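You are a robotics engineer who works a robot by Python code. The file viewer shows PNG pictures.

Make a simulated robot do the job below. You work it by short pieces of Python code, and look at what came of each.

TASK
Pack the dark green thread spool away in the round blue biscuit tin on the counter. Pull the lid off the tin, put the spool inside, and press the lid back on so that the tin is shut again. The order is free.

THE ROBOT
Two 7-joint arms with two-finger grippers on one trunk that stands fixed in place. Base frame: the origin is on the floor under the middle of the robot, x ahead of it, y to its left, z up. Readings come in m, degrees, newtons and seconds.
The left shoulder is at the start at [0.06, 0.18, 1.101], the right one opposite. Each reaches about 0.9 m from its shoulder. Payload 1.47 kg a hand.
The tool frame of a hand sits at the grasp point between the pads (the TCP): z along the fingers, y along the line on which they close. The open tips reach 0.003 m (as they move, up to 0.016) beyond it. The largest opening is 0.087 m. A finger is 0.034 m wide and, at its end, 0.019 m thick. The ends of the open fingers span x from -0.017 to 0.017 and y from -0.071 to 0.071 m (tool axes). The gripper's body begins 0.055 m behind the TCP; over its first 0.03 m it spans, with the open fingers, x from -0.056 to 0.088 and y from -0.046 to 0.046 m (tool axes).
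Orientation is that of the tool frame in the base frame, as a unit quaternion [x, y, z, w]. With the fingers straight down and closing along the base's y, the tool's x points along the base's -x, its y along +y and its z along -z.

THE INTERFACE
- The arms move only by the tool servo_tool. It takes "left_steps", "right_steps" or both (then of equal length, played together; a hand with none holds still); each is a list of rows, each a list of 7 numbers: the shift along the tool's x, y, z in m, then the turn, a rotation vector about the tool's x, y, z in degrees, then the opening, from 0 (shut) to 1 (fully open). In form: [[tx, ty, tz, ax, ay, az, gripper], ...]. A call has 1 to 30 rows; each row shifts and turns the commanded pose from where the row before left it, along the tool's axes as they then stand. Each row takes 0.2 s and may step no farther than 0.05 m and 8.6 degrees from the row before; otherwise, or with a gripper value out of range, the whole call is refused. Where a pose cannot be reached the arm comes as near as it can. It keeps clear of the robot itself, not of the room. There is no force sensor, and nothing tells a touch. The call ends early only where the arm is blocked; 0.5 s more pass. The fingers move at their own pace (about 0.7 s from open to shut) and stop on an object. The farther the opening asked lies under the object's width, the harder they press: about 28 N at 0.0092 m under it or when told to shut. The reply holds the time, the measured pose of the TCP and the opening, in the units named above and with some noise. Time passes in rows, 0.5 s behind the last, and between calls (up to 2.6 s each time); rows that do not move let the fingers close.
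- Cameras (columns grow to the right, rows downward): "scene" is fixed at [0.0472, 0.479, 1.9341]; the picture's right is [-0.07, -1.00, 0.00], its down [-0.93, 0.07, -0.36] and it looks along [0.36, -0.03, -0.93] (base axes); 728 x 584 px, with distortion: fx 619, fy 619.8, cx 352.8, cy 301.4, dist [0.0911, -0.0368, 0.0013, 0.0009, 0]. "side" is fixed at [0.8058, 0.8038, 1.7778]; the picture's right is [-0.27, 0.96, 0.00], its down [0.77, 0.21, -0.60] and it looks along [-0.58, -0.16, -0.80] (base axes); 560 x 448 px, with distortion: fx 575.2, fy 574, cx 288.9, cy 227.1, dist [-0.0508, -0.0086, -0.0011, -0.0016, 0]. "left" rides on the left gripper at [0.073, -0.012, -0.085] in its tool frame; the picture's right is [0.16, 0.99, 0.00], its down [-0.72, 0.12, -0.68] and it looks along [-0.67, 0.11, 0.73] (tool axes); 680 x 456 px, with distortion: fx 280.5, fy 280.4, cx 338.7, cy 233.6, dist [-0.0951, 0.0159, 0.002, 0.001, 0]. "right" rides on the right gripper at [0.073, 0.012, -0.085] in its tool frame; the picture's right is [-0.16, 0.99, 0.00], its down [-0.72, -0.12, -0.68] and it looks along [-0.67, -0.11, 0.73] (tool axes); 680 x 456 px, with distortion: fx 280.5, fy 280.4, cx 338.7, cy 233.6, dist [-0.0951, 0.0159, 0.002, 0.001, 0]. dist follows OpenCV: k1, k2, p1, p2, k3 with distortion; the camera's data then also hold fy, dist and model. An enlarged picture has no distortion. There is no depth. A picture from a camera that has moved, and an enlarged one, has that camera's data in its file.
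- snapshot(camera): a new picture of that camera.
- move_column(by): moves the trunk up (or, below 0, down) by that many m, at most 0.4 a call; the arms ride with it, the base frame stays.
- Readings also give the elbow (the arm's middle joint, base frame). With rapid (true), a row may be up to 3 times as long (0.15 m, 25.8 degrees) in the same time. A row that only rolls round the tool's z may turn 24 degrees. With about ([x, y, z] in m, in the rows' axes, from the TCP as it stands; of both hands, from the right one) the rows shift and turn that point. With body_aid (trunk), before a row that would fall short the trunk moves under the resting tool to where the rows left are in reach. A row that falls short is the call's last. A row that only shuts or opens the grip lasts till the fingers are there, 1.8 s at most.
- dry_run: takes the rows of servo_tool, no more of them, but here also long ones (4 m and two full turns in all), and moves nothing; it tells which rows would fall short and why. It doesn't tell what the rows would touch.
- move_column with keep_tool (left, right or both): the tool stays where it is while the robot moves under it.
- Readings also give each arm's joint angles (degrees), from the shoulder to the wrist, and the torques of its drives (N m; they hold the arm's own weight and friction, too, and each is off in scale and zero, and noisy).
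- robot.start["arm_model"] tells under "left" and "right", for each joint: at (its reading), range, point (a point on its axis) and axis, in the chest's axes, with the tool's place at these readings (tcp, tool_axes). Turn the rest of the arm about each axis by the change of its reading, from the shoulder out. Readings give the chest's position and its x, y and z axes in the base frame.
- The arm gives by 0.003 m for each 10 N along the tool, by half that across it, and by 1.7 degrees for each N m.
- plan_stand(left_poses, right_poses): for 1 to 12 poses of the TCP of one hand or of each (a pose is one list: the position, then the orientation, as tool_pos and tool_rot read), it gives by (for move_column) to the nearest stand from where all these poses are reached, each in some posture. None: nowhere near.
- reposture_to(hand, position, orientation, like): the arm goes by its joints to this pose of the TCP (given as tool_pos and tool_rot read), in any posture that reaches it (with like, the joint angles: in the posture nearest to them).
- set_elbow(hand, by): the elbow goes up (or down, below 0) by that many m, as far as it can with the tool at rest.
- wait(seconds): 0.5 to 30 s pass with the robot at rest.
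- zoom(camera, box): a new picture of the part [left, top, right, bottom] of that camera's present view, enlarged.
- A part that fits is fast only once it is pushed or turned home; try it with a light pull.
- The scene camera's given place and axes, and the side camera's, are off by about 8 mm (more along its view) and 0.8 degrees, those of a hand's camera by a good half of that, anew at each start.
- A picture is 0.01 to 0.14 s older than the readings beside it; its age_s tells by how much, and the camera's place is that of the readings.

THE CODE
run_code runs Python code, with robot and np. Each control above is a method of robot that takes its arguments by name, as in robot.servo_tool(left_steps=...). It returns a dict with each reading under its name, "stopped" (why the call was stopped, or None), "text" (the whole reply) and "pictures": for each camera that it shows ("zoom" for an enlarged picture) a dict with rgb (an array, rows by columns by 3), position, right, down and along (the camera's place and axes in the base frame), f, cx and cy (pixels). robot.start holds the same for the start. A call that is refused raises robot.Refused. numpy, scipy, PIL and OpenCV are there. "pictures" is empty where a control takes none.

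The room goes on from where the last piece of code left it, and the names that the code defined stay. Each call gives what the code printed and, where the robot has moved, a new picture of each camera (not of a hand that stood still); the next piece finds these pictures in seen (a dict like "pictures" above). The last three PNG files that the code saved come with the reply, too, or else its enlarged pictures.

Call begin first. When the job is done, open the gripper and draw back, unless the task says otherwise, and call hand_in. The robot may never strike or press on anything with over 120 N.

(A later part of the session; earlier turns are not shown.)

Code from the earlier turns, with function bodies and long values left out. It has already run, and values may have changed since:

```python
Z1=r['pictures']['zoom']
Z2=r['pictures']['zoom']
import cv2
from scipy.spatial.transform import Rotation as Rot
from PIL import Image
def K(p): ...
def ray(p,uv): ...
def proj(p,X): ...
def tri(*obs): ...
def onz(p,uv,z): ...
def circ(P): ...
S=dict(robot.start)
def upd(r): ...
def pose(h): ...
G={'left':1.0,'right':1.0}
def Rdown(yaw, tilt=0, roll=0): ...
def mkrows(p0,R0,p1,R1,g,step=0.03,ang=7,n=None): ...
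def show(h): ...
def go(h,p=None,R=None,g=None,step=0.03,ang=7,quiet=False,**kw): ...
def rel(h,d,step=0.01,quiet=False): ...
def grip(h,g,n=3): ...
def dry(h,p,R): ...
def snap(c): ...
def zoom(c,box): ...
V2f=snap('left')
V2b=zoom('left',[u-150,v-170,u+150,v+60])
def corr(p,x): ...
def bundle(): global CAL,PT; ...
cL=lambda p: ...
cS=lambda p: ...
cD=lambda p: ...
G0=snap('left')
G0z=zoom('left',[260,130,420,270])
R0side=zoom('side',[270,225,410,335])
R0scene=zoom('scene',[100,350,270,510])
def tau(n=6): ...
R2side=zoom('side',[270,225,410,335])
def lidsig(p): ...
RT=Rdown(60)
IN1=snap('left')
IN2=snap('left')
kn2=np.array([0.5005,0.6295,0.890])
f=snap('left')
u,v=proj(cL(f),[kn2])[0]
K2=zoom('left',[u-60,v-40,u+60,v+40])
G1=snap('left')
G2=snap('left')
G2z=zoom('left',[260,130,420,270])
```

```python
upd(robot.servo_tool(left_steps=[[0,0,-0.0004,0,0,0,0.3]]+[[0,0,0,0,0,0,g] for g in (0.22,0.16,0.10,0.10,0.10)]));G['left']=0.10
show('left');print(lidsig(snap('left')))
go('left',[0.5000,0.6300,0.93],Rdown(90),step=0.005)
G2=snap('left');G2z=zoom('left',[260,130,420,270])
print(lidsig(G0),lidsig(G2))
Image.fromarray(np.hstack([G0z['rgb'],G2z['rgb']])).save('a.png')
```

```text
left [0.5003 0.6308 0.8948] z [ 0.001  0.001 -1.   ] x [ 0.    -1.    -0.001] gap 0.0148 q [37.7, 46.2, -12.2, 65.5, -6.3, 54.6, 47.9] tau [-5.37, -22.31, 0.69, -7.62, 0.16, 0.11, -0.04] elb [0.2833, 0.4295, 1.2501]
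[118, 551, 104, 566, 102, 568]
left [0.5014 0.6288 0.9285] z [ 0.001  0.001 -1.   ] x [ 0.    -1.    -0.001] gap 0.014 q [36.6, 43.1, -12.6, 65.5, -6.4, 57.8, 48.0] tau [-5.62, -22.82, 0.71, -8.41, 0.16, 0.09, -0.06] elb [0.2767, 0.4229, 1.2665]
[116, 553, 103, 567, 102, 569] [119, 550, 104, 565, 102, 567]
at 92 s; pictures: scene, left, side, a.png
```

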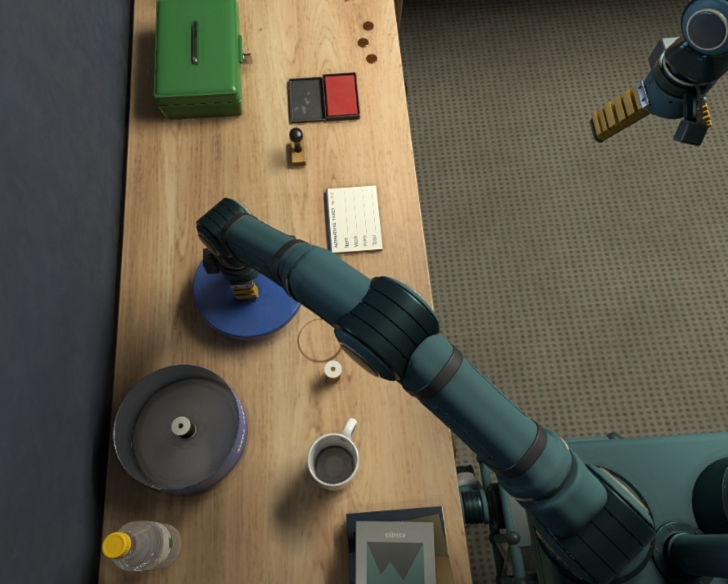

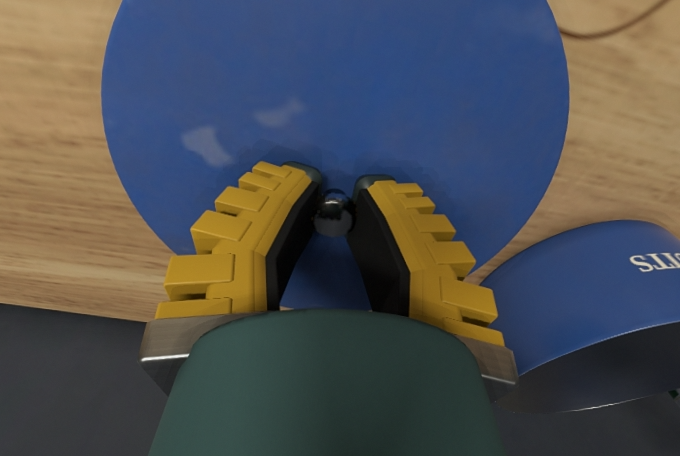

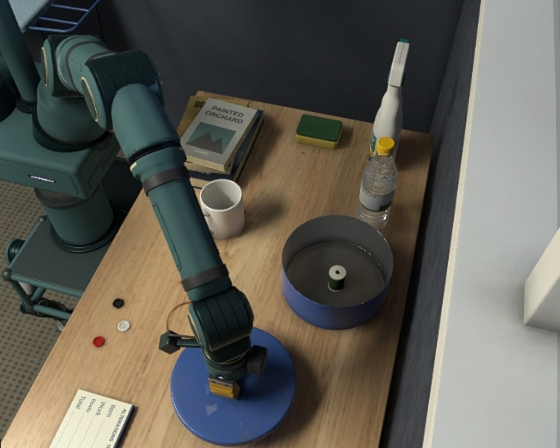

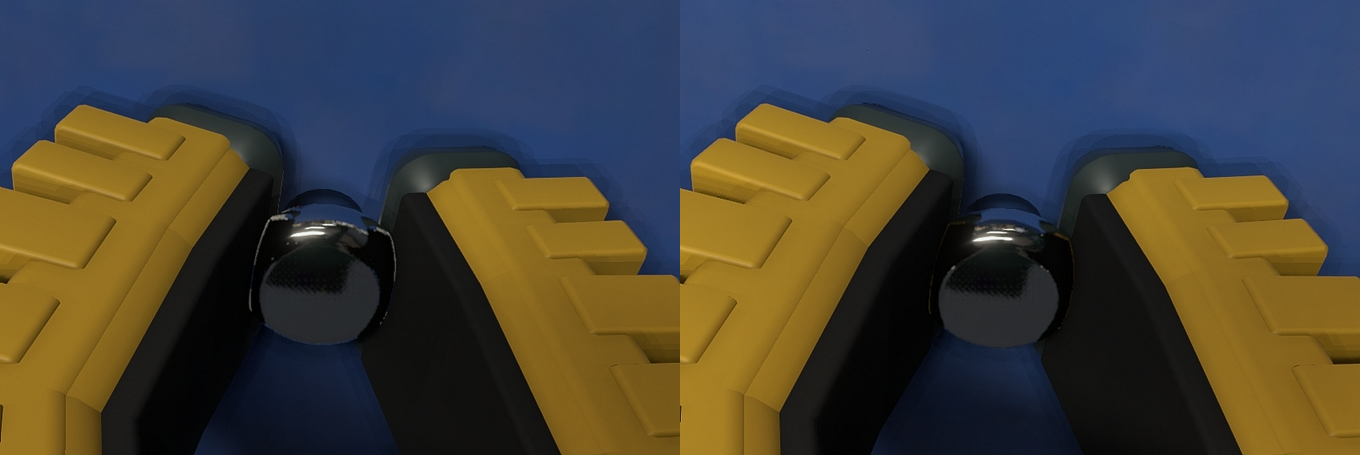

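```python
go('left',[0.50,0.63,1.02],Rdown(90),step=0.015)
go('left',[0.2518,0.7403,1.02],Rdown(90),step=0.018)
go('left',[0.2518,0.7403,0.99],Rdown(90),step=0.005)
def avgpose(n=3):
    ps=[];qs=[]
    for i in range(n):
        upd(robot.wait(seconds=0.5));p,R=pose('left');ps.append(p);qs.append(R.as_quat())
    return np.mean(ps,0),Rot.from_quat(qs).mean()
p,R=avgpose();print(p,R.apply([0,0,1]))
A=zoom('side',[270,225,410,335]);B=zoom('scene',[100,350,270,510]);print(lidsig(snap('left')))
Image.fromarray(np.hstack([R2side['rgb'],A['rgb']])).save('a.png');Image.fromarray(np.hstack([R0scene['rgb'],B['rgb']])).save('b.png')
```

```text
left [0.4981 0.6308 1.0204] z [ 0.001  0.001 -1.   ] x [ 0.    -1.    -0.001] gap 0.014 q [34.2, 36.8, -13.3, 61.9, -6.8, 68.0, 47.8] tau [-5.54, -22.05, 0.96, -9.08, 0.17, 0.08, -0.06] elb [0.2601, 0.4093, 1.3057]
left [0.2529 0.7416 1.019 ] z [-0.004 -0.004 -1.   ] x [ 0.001 -1.     0.004] gap 0.014 q [59.5, 25.6, -13.6, 73.8, -0.8, 62.5, 19.4] tau [-2.84, -22.08, 0.04, -8.39, 0.08, 0.01, -0.03] elb [0.1477, 0.4451, 1.3376]
left [0.252  0.7398 0.9907] z [-0.003 -0.003 -1.   ] x [ 0.001 -1.     0.003] gap 0.014 q [59.9, 27.3, -13.6, 75.7, -0.4, 58.8, 19.1] tau [-2.57, -21.43, -0.06, -8.56, 0.17, 0.18, -0.04] elb [0.1515, 0.4505, 1.3275]
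[0.25223333 0.7399     0.99066667] [-0.00282484 -0.00282884 -0.99999201]
[119, 550, 104, 565, 102, 567]
at 100 s; pictures: scene, left, side, a.png, b.png
```

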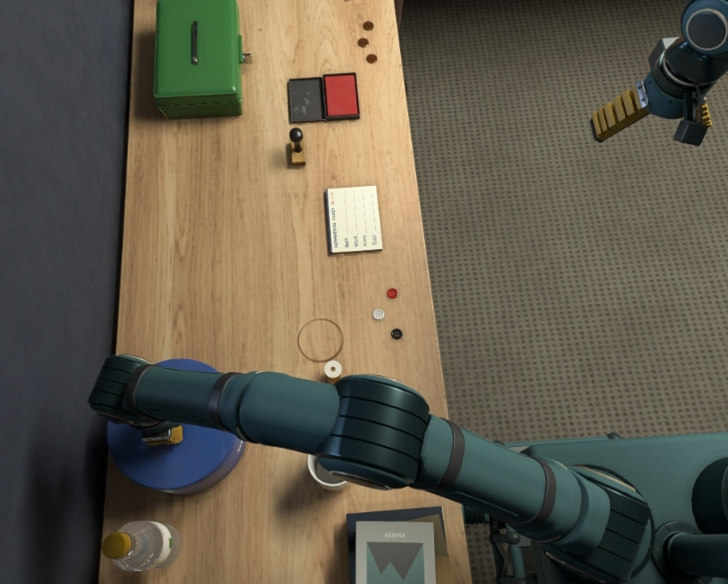

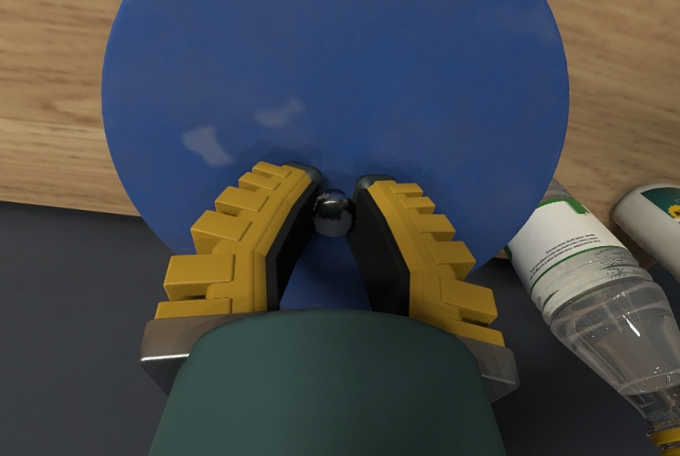

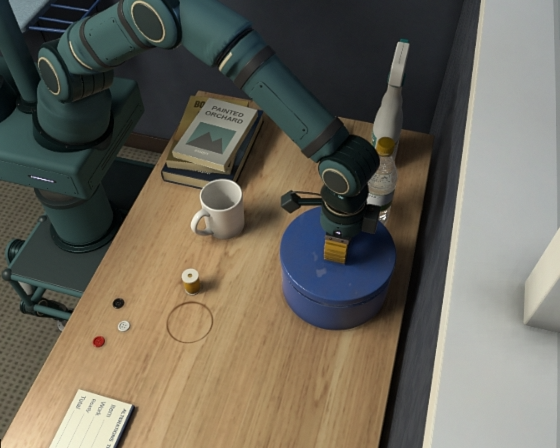

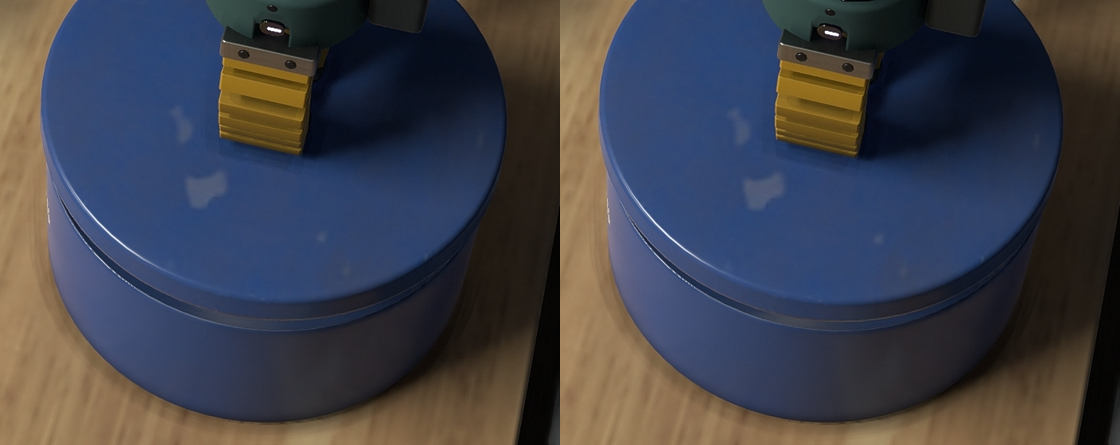

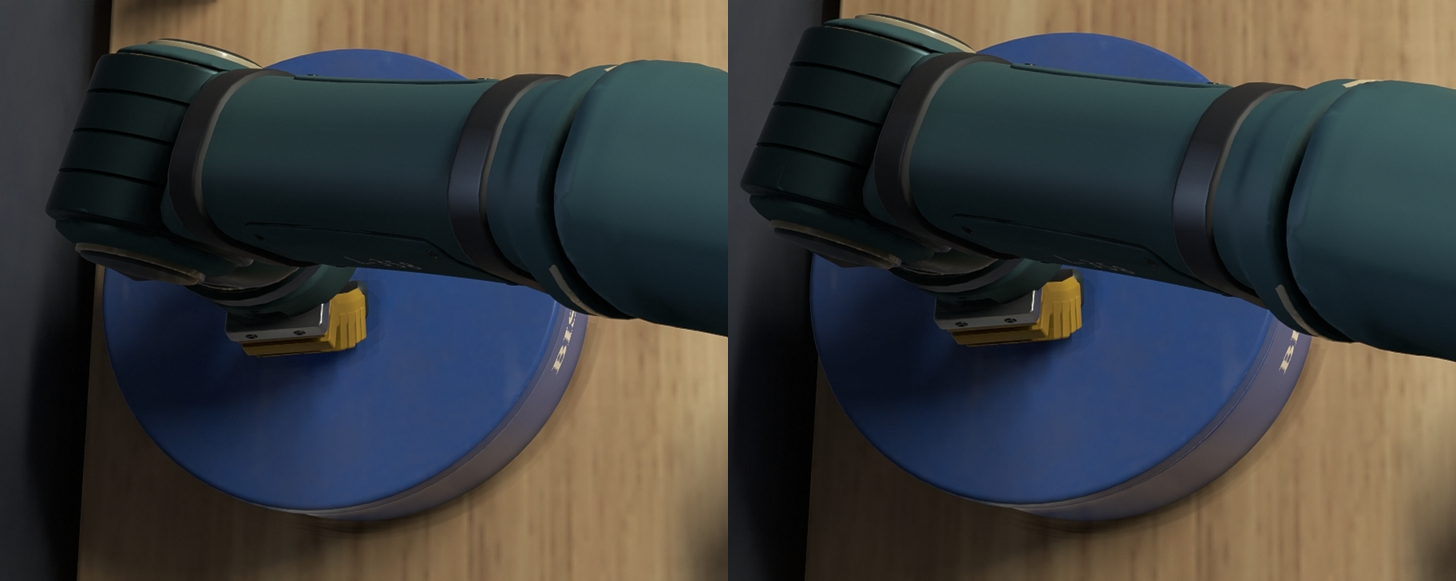

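```python
upd(robot.servo_tool(left_steps=[[-0.0005,0.0002,0.002,0,0,0,0.10]]+[[0,0,0.002,0,0,0,0.10]]*2));show('left')
for i in range(5):
    upd(robot.servo_tool(left_steps=[[0,0,0.0017,0,0,0,0.10]]*2));show('left');s=lidsig(snap('left'));print(s)
    if S['left_joint torques'][1]>-17: break
A=zoom('side',[270,225,410,335])
Image.fromarray(np.hstack([R0side['rgb'],A['rgb']])).save('a.png')
```

```text
left [0.2527 0.7412 0.9854] z [-0.003 -0.003 -1.   ] x [ 0.001 -1.     0.003] gap 0.014 q [60.0, 27.8, -13.6, 75.9, -0.2, 58.2, 19.1] tau [-2.3, -22.01, 0.1, -8.21, 0.2, 0.0, -0.05] elb [0.1515, 0.4539, 1.322]
left [0.2522 0.7406 0.9822] z [-0.003 -0.003 -1.   ] x [ 0.001 -1.     0.003] gap 0.014 q [60.1, 28.1, -13.6, 76.0, -0.2, 57.8, 19.0] tau [-2.36, -21.92, -0.02, -8.04, 0.17, 0.01, -0.07] elb [0.1546, 0.4532, 1.324]
[119, 550, 104, 565, 102, 567]
left [0.2527 0.7402 0.9786] z [-0.003 -0.003 -1.   ] x [ 0.001 -1.     0.003] gap 0.014 q [60.1, 28.3, -13.6, 76.3, -0.1, 57.3, 19.0] tau [-2.9, -22.44, -0.28, -8.09, 0.09, 0.03, -0.02] elb [0.1553, 0.4521, 1.3214]
[119, 550, 104, 565, 102, 567]
left [0.2523 0.7405 0.9744] z [-0.003 -0.003 -1.   ] x [ 0.001 -1.     0.003] gap 0.014 q [60.2, 28.6, -13.6, 76.4, -0.1, 57.0, 19.0] tau [-2.41, -21.81, -0.08, -8.22, 0.18, 0.02, -0.03] elb [0.1569, 0.4524, 1.3203]
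[119, 550, 105, 565, 103, 568]
left [0.2529 0.7404 0.9709] z [-0.004 -0.004 -1.   ] x [ 0.001 -1.     0.004] gap 0.014 q [60.2, 28.9, -13.6, 76.4, 0.0, 56.6, 18.9] tau [-2.23, -21.98, 0.04, -8.49, 0.26, 0.01, -0.1] elb [0.1542, 0.4572, 1.3164]
[120, 550, 105, 565, 103, 568]
left [0.2514 0.7392 0.9683] z [-0.003 -0.003 -1.   ] x [ 0.001 -1.     0.003] gap 0.014 q [60.3, 29.2, -13.5, 76.4, 0.1, 56.2, 18.9] tau [-2.19, -22.18, 0.03, -8.19, 0.18, 0.02, -0.08] elb [0.1549, 0.4586, 1.3186]
[120, 550, 105, 565, 103, 568]
at 105 s; pictures: scene, left, side, a.png
```

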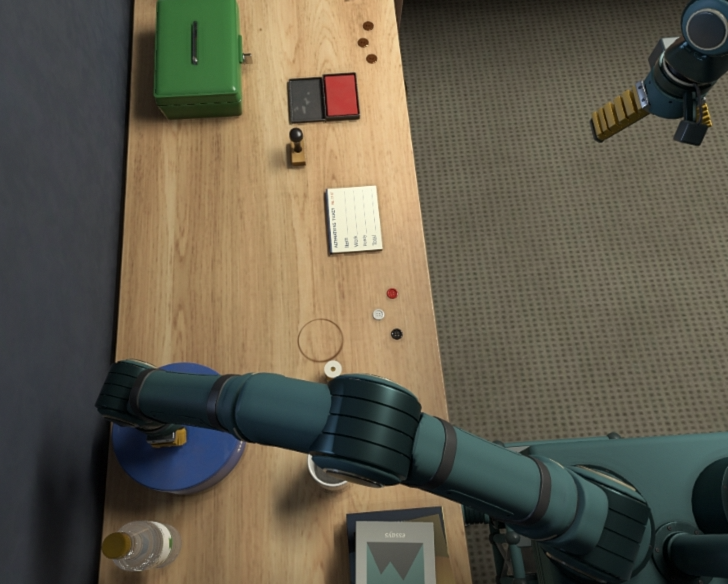

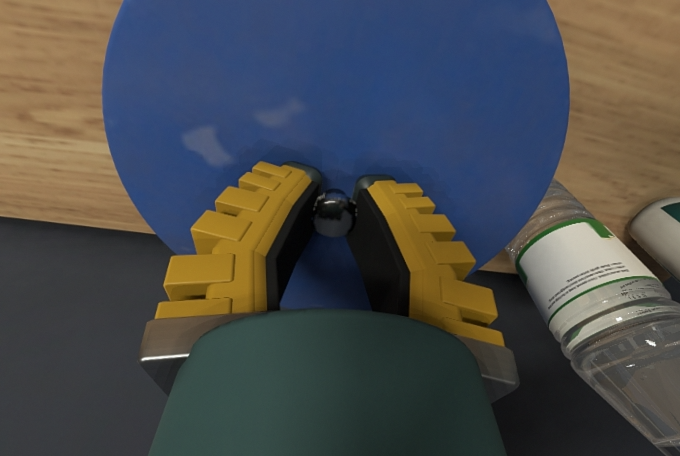

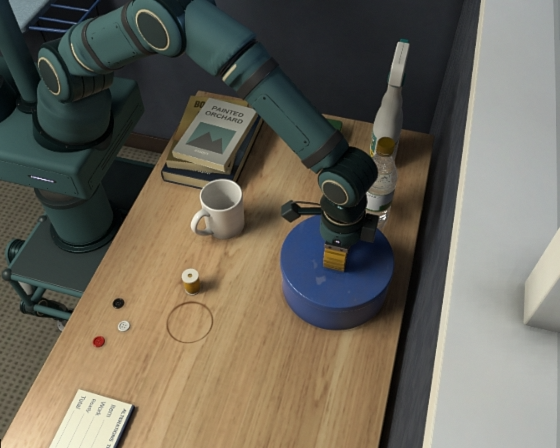

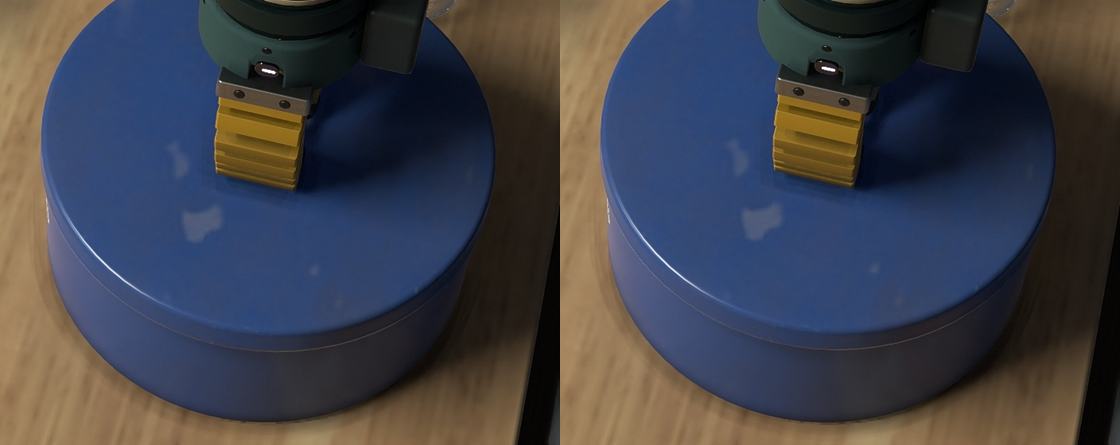

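```python
pressed=0
for i in range(8):
    r=upd(robot.servo_tool(left_steps=[[0,0,0.002,0,0,0,0.10]]));pressed+=0.002
    show('left');print(round(pressed,3),'F~',round((S['left_joint torques'][1]+22)/0.58,1),lidsig(snap('left')))
    if r.get('stopped') or (S['left_joint torques'][1]+22)/0.58>28: break
A=zoom('side',[270,225,410,335])
Image.fromarray(np.hstack([R0side['rgb'],A['rgb']])).save('a.png')
```

```text
left [0.2528 0.7402 0.9663] z [-0.003 -0.003 -1.   ] x [ 0.001 -1.     0.003] gap 0.014 q [60.3, 29.4, -13.5, 76.4, 0.1, 56.1, 18.8] tau [-2.15, -21.75, -0.04, -7.95, 0.19, -0.02, -0.08] elb [0.1577, 0.4598, 1.3192]
0.002 F~ 0.4 [120, 550, 105, 565, 103, 568]
left [0.2512 0.7396 0.9646] z [-0.003 -0.003 -1.   ] x [ 0.001 -1.     0.003] gap 0.014 q [60.4, 29.4, -13.6, 76.7, 0.2, 55.7, 18.8] tau [-2.14, -21.6, 0.21, -8.39, 0.24, 0.16, -0.08] elb [0.1568, 0.4567, 1.3182]
0.004 F~ 0.7 [118, 549, 104, 564, 102, 566]
left [0.2514 0.7396 0.9644] z [-0.003 -0.003 -1.   ] x [ 0.001 -1.     0.003] gap 0.0146 q [60.4, 29.5, -13.5, 76.7, 0.2, 55.7, 18.8] tau [-2.17, -19.0, 0.09, -6.65, 0.2, -0.1, -0.09] elb [0.1587, 0.4601, 1.3166]
0.006 F~ 5.2 [118, 549, 104, 564, 102, 567]
left [0.2514 0.7396 0.9643] z [-0.001  0.001 -1.   ] x [-0.    -1.    -0.001] gap 0.0147 q [60.4, 29.5, -13.5, 76.7, 0.2, 55.6, 18.8] tau [-1.82, -17.73, 0.06, -6.41, 0.3, -0.08, -0.11] elb [0.1587, 0.4601, 1.3166]
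0.008 F~ 7.4 [118, 550, 103, 565, 101, 567]
left [0.2514 0.7396 0.9641] z [-0.001  0.001 -1.   ] x [-0.    -1.    -0.001] gap 0.0147 q [60.4, 29.6, -13.5, 76.6, 0.3, 55.5, 18.7] tau [-1.74, -15.84, -0.08, -5.4, 0.27, -0.14, -0.1] elb [0.1587, 0.4601, 1.3166]
0.01 F~ 10.6 [117, 550, 103, 565, 101, 568]
left [0.2526 0.74   0.9635] z [ 0.     0.003 -1.   ] x [ 0.    -1.    -0.003] gap 0.015 q [60.4, 29.7, -13.5, 76.6, 0.3, 55.4, 18.7] tau [-1.43, -13.91, 0.15, -4.35, 0.27, -0.19, -0.1] elb [0.1586, 0.4579, 1.317]
0.012 F~ 13.9 [117, 551, 103, 566, 101, 568]
left [0.2527 0.74   0.9633] z [ 0.  0. -1.] x [-0.003 -1.     0.   ] gap 0.015 q [60.4, 29.7, -13.5, 76.6, 0.3, 55.4, 18.7] tau [-1.3, -11.87, -0.06, -3.25, 0.28, -0.27, -0.09] elb [0.1586, 0.4579, 1.317]
0.014 F~ 17.5 [117, 551, 103, 566, 101, 569]
left [0.2527 0.74   0.9632] z [ 0.  0. -1.] x [-0.003 -1.     0.   ] gap 0.015 q [60.4, 29.7, -13.5, 76.6, 0.3, 55.3, 18.7] tau [-0.97, -10.6, 0.26, -2.71, 0.29, -0.3, -0.1] elb [0.1586, 0.4579, 1.317]
0.016 F~ 19.7 [116, 552, 102, 566, 100, 569]
at 108 s; pictures: scene, left, side, a.png
```

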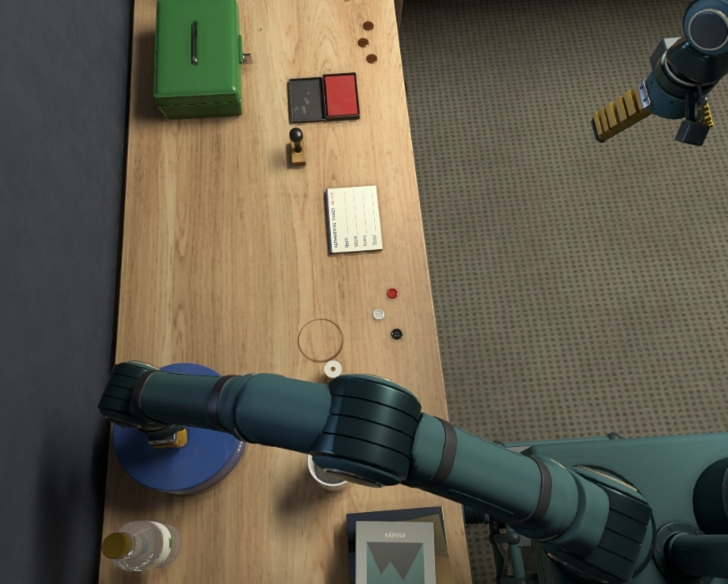

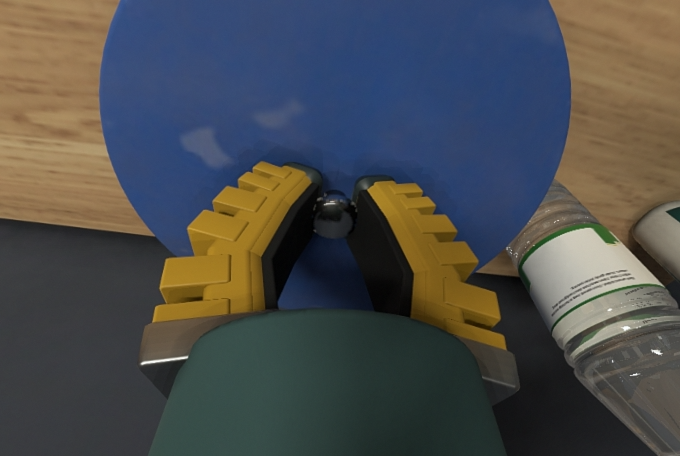

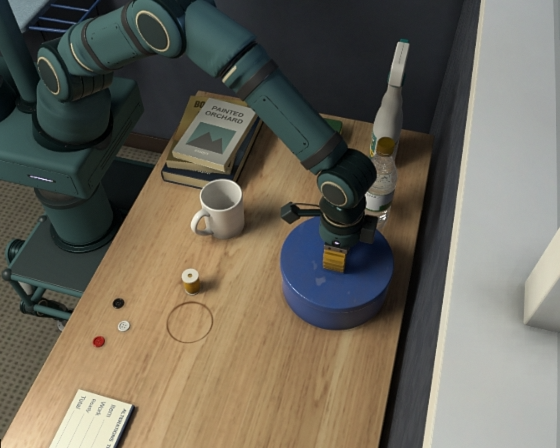

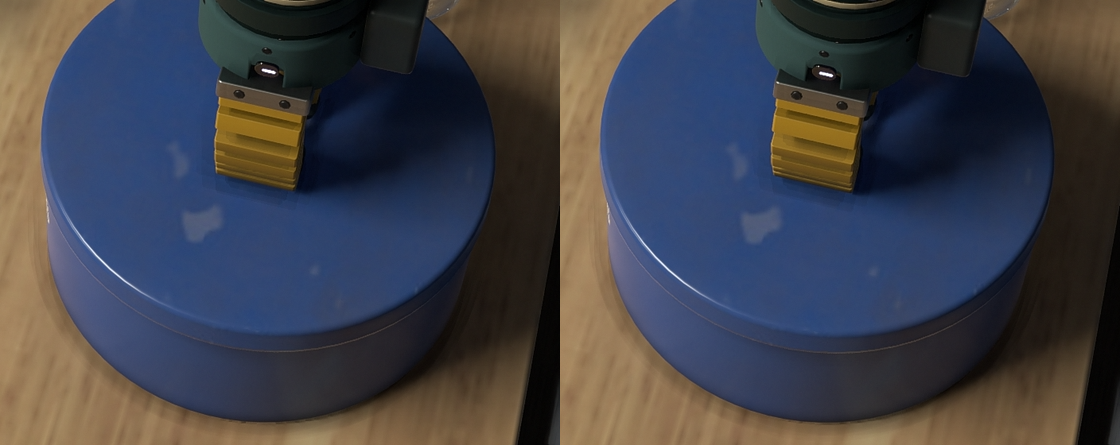

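```python
for i in range(5):
    r=upd(robot.servo_tool(left_steps=[[0,0,0.002,0,0,0,0.10]]));pressed+=0.002
    Fz=(S['left_joint torques'][1]+22)/0.58
    show('left');print(round(pressed,3),'F~',round(Fz,1),lidsig(snap('left')))
    if r.get('stopped') or Fz>33: break
if not r.get('stopped'):
    upd(robot.wait(seconds=0.7));show('left')
    back=pressed-0.006
    upd(robot.servo_tool(left_steps=[[0,0,-back/6,0,0,0,0.10]]*6));show('left')
A=zoom('side',[270,225,410,335])
Image.fromarray(np.hstack([R0side['rgb'],A['rgb']])).save('a.png')
```

```text
left [0.2527 0.74   0.9631] z [ 0.     0.003 -1.   ] x [-0.003 -1.    -0.003] gap 0.0154 q [60.5, 29.8, -13.5, 76.6, 0.3, 55.2, 18.7] tau [-0.98, -8.73, 0.0, -1.61, 0.29, -0.39, -0.11] elb [0.1586, 0.4579, 1.317]
0.018 F~ 22.9 [116, 552, 102, 567, 100, 569]
left [0.253  0.7399 0.962 ] z [ 0.001  0.001 -1.   ] x [-0.003 -1.    -0.001] gap 0.0154 q [60.5, 29.8, -13.5, 76.6, 0.4, 55.1, 18.6] tau [0.4, -6.94, -0.5, -0.05, -0.04, -0.38, -0.1] elb [0.1567, 0.4581, 1.3163]
0.02 F~ 26.0 [116, 553, 102, 568, 100, 570]
left [0.253  0.7399 0.9617] z [ 0.006  0.006 -1.   ] x [ 0.    -1.    -0.006] gap 0.0161 q [60.6, 29.8, -13.4, 76.6, 0.6, 55.0, 18.5] tau [-0.53, -5.42, -0.02, 0.46, 0.25, -0.36, -0.03] elb [0.1563, 0.4603, 1.3132]
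0.022 F~ 28.6 [116, 554, 102, 569, 100, 571]
left [0.253  0.7399 0.9616] z [ 0.006  0.006 -1.   ] x [ 0.    -1.    -0.006] gap 0.0161 q [60.6, 29.9, -13.4, 76.6, 0.6, 54.9, 18.5] tau [-0.05, -2.84, 0.16, 1.44, 0.33, -0.52, -0.08] elb [0.1563, 0.4603, 1.3132]
0.024 F~ 33.0 [116, 554, 102, 569, 100, 572]
left [0.253  0.7399 0.9616] z [ 0.006  0.006 -1.   ] x [ 0.    -1.    -0.006] gap 0.0161 q [60.6, 29.9, -13.4, 76.6, 0.6, 54.9, 18.5] tau [-0.74, -3.45, -0.08, 1.66, 0.23, -0.57, -0.03] elb [0.1563, 0.4603, 1.3132]
left [0.2531 0.7405 0.9644] z [ 0.003 -0.003 -1.   ] x [ 0.003 -1.     0.003] gap 0.0156 q [60.4, 29.4, -13.6, 76.8, 0.5, 55.4, 18.6] tau [-2.69, -20.53, -0.09, -6.8, 0.18, -0.09, -0.06] elb [0.157, 0.4586, 1.316]
at 112 s; pictures: scene, side, a.png
```

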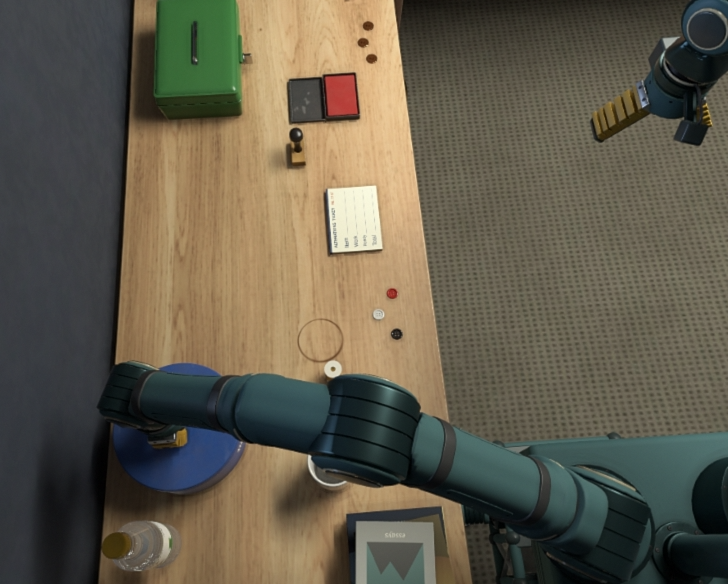

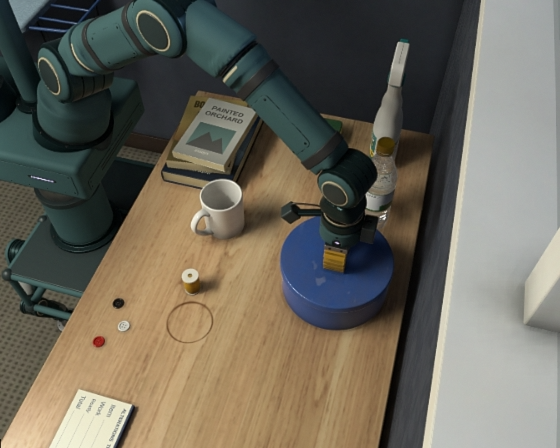

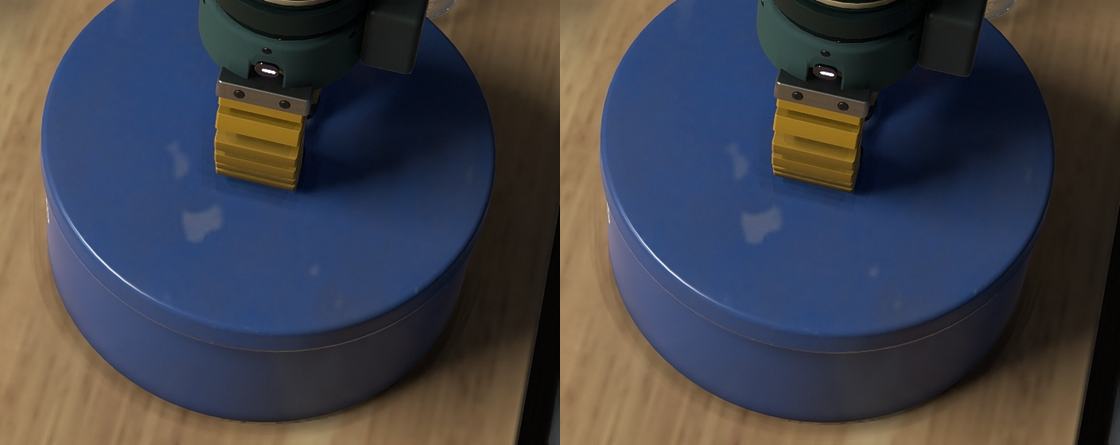

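```python
upd(robot.servo_tool(left_steps=[[0,0,-0.0004,0,0,0,0.2],[0,0,0,0,0,0,0.3],[0,0,0,0,0,0,0.45],[0,0,0,0,0,0,0.45],[0,0,0,0,0,0,0.45]]));G['left']=0.45
go('left',[0.2525,0.7405,1.03],Rdown(90),step=0.01)
go('left',[0.27,0.64,1.02],Rdown(90,10),g=1.0,step=0.02)
f=snap('left');u,v=proj(V2f,[[0.246,0.74,0.95]])[0]
E3=zoom('left',[u-150,v-170,u+150,v+60])
go('left',[0.36,0.54,1.17],Rdown(45),step=0.025)
E1=zoom('side',[260,190,420,400]);E2=zoom('scene',[90,310,290,510])
Image.fromarray(np.hstack([Z1['rgb'],E1['rgb']])).save('a.png')
Image.fromarray(np.hstack([Z2['rgb'],E2['rgb']])).save('b.png')
Image.fromarray(np.hstack([V2b['rgb'],E3['rgb']])).save('c.png')
def shift(a,b,box):
    x0,y0,x1,y1=box
    g=lambda p:cv2.GaussianBlur((p['rgb'][y0:y1,x0:x1,2].astype(np.float32)-p['rgb'][y0:y1,x0:x1,0]),(0,0),1)
    w=np.eye(2,3,dtype=np.float32)
    try: return cv2.findTransformECC(g(a),g(b),w,cv2.MOTION_TRANSLATION)[1][:,2].round(2)
    except Exception as e: return None
print('side far edge',shift(Z1,E1,(170,40,310,100)),'side foot',shift(Z1,E1,(170,240,380,310)),'scene lid top-left',shift(Z2,E2,(135,140,420,330)),'scene foot',shift(Z2,E2,(380,420,540,545)))
```

```text
left [0.2537 0.7431 1.0279] z [ 0.003  0.    -1.   ] x [ 0. -1.  0.] gap 0.0409 q [58.9, 25.2, -14.3, 73.1, -0.3, 63.3, 19.1] tau [-2.19, -20.62, 0.01, -8.68, 0.18, 0.15, -0.07] elb [0.1508, 0.4406, 1.3371]
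left [0.2683 0.6387 1.0212] z [ 0.002  0.168 -0.986] x [-0.001 -0.986 -0.168] gap 0.0873 q [44.4, 9.8, -17.8, 104.7, -16.7, 40.7, 38.9] tau [-1.69, -14.78, 0.97, -7.7, 0.15, -0.02, -0.09] elb [0.1192, 0.3716, 1.4059]
left [0.3597 0.5407 1.1687] z [-0.007  0.001 -1.   ] x [-0.708 -0.706  0.004] gap 0.0873 q [33.3, 2.4, -6.5, 92.7, -16.1, 72.6, 8.4] tau [-2.94, -12.81, 2.54, -8.48, 0.24, 0.16, -0.06] elb [0.1004, 0.3339, 1.432]
side far edge [ 0.7  -0.13] side foot [ 0.87 -0.12] scene lid top-left [-1.08  0.56] scene foot [-1.08  0.62]
at 120 s; pictures: scene, left, side, a.png, b.png, c.png
```

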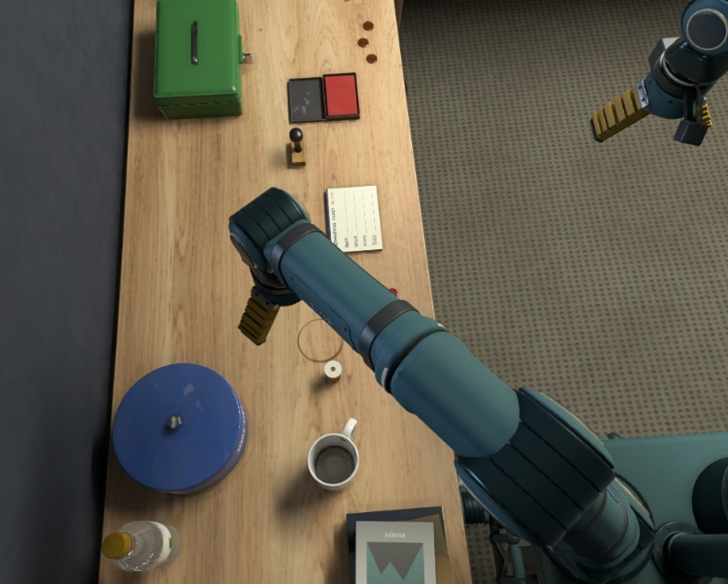

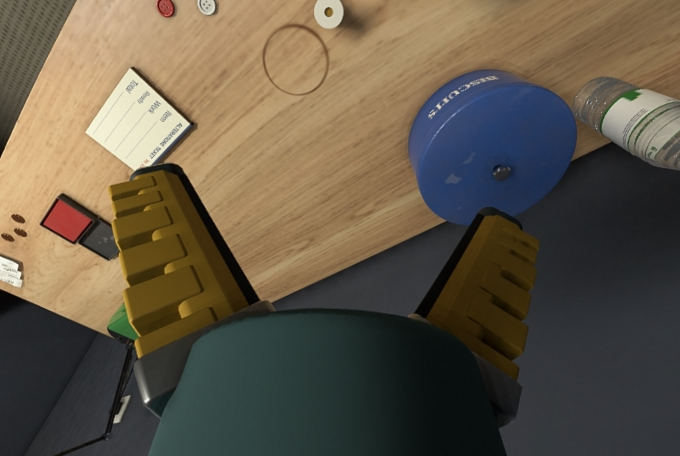

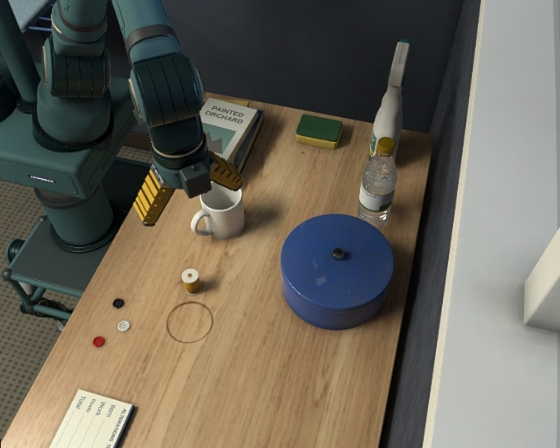

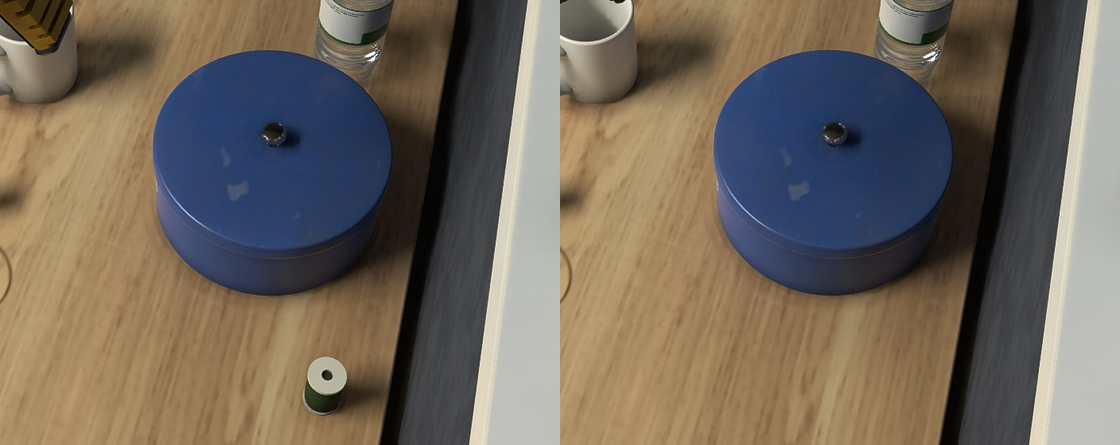

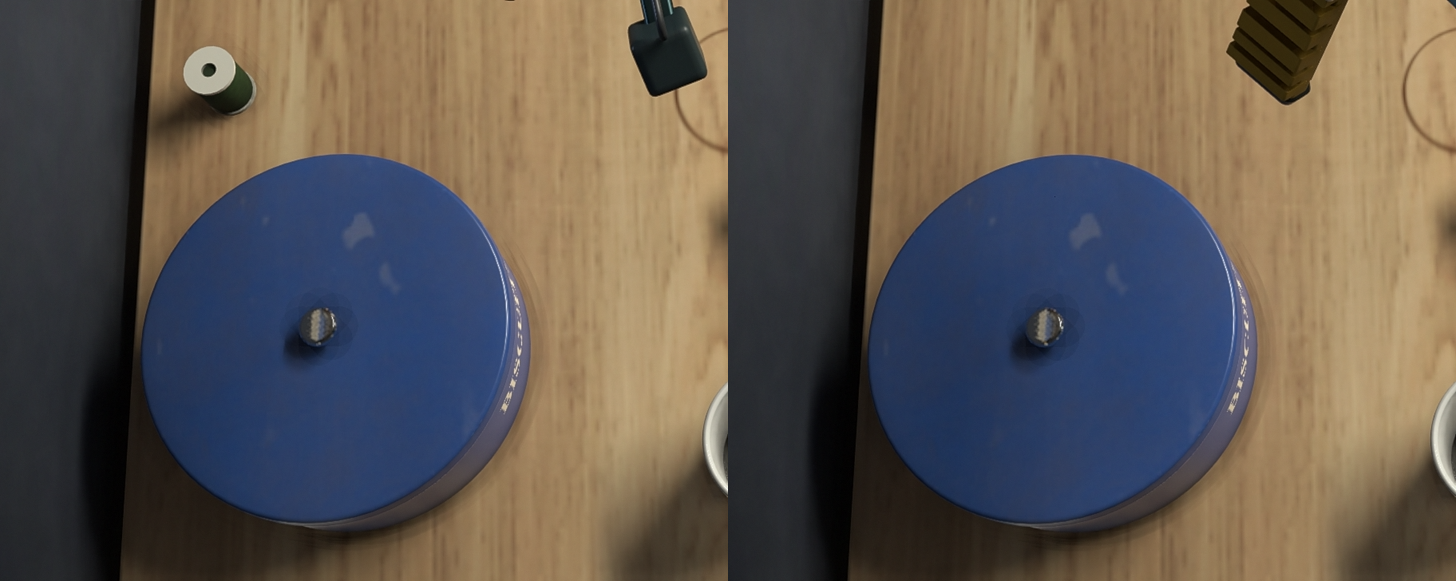

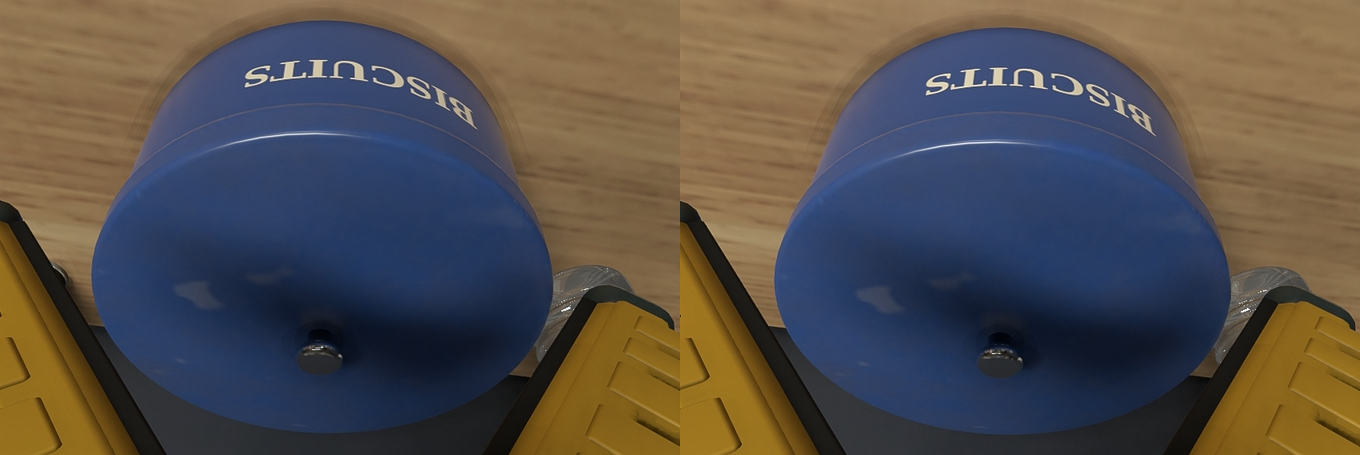

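Request:
hand_in()

```text
Handed in.
```

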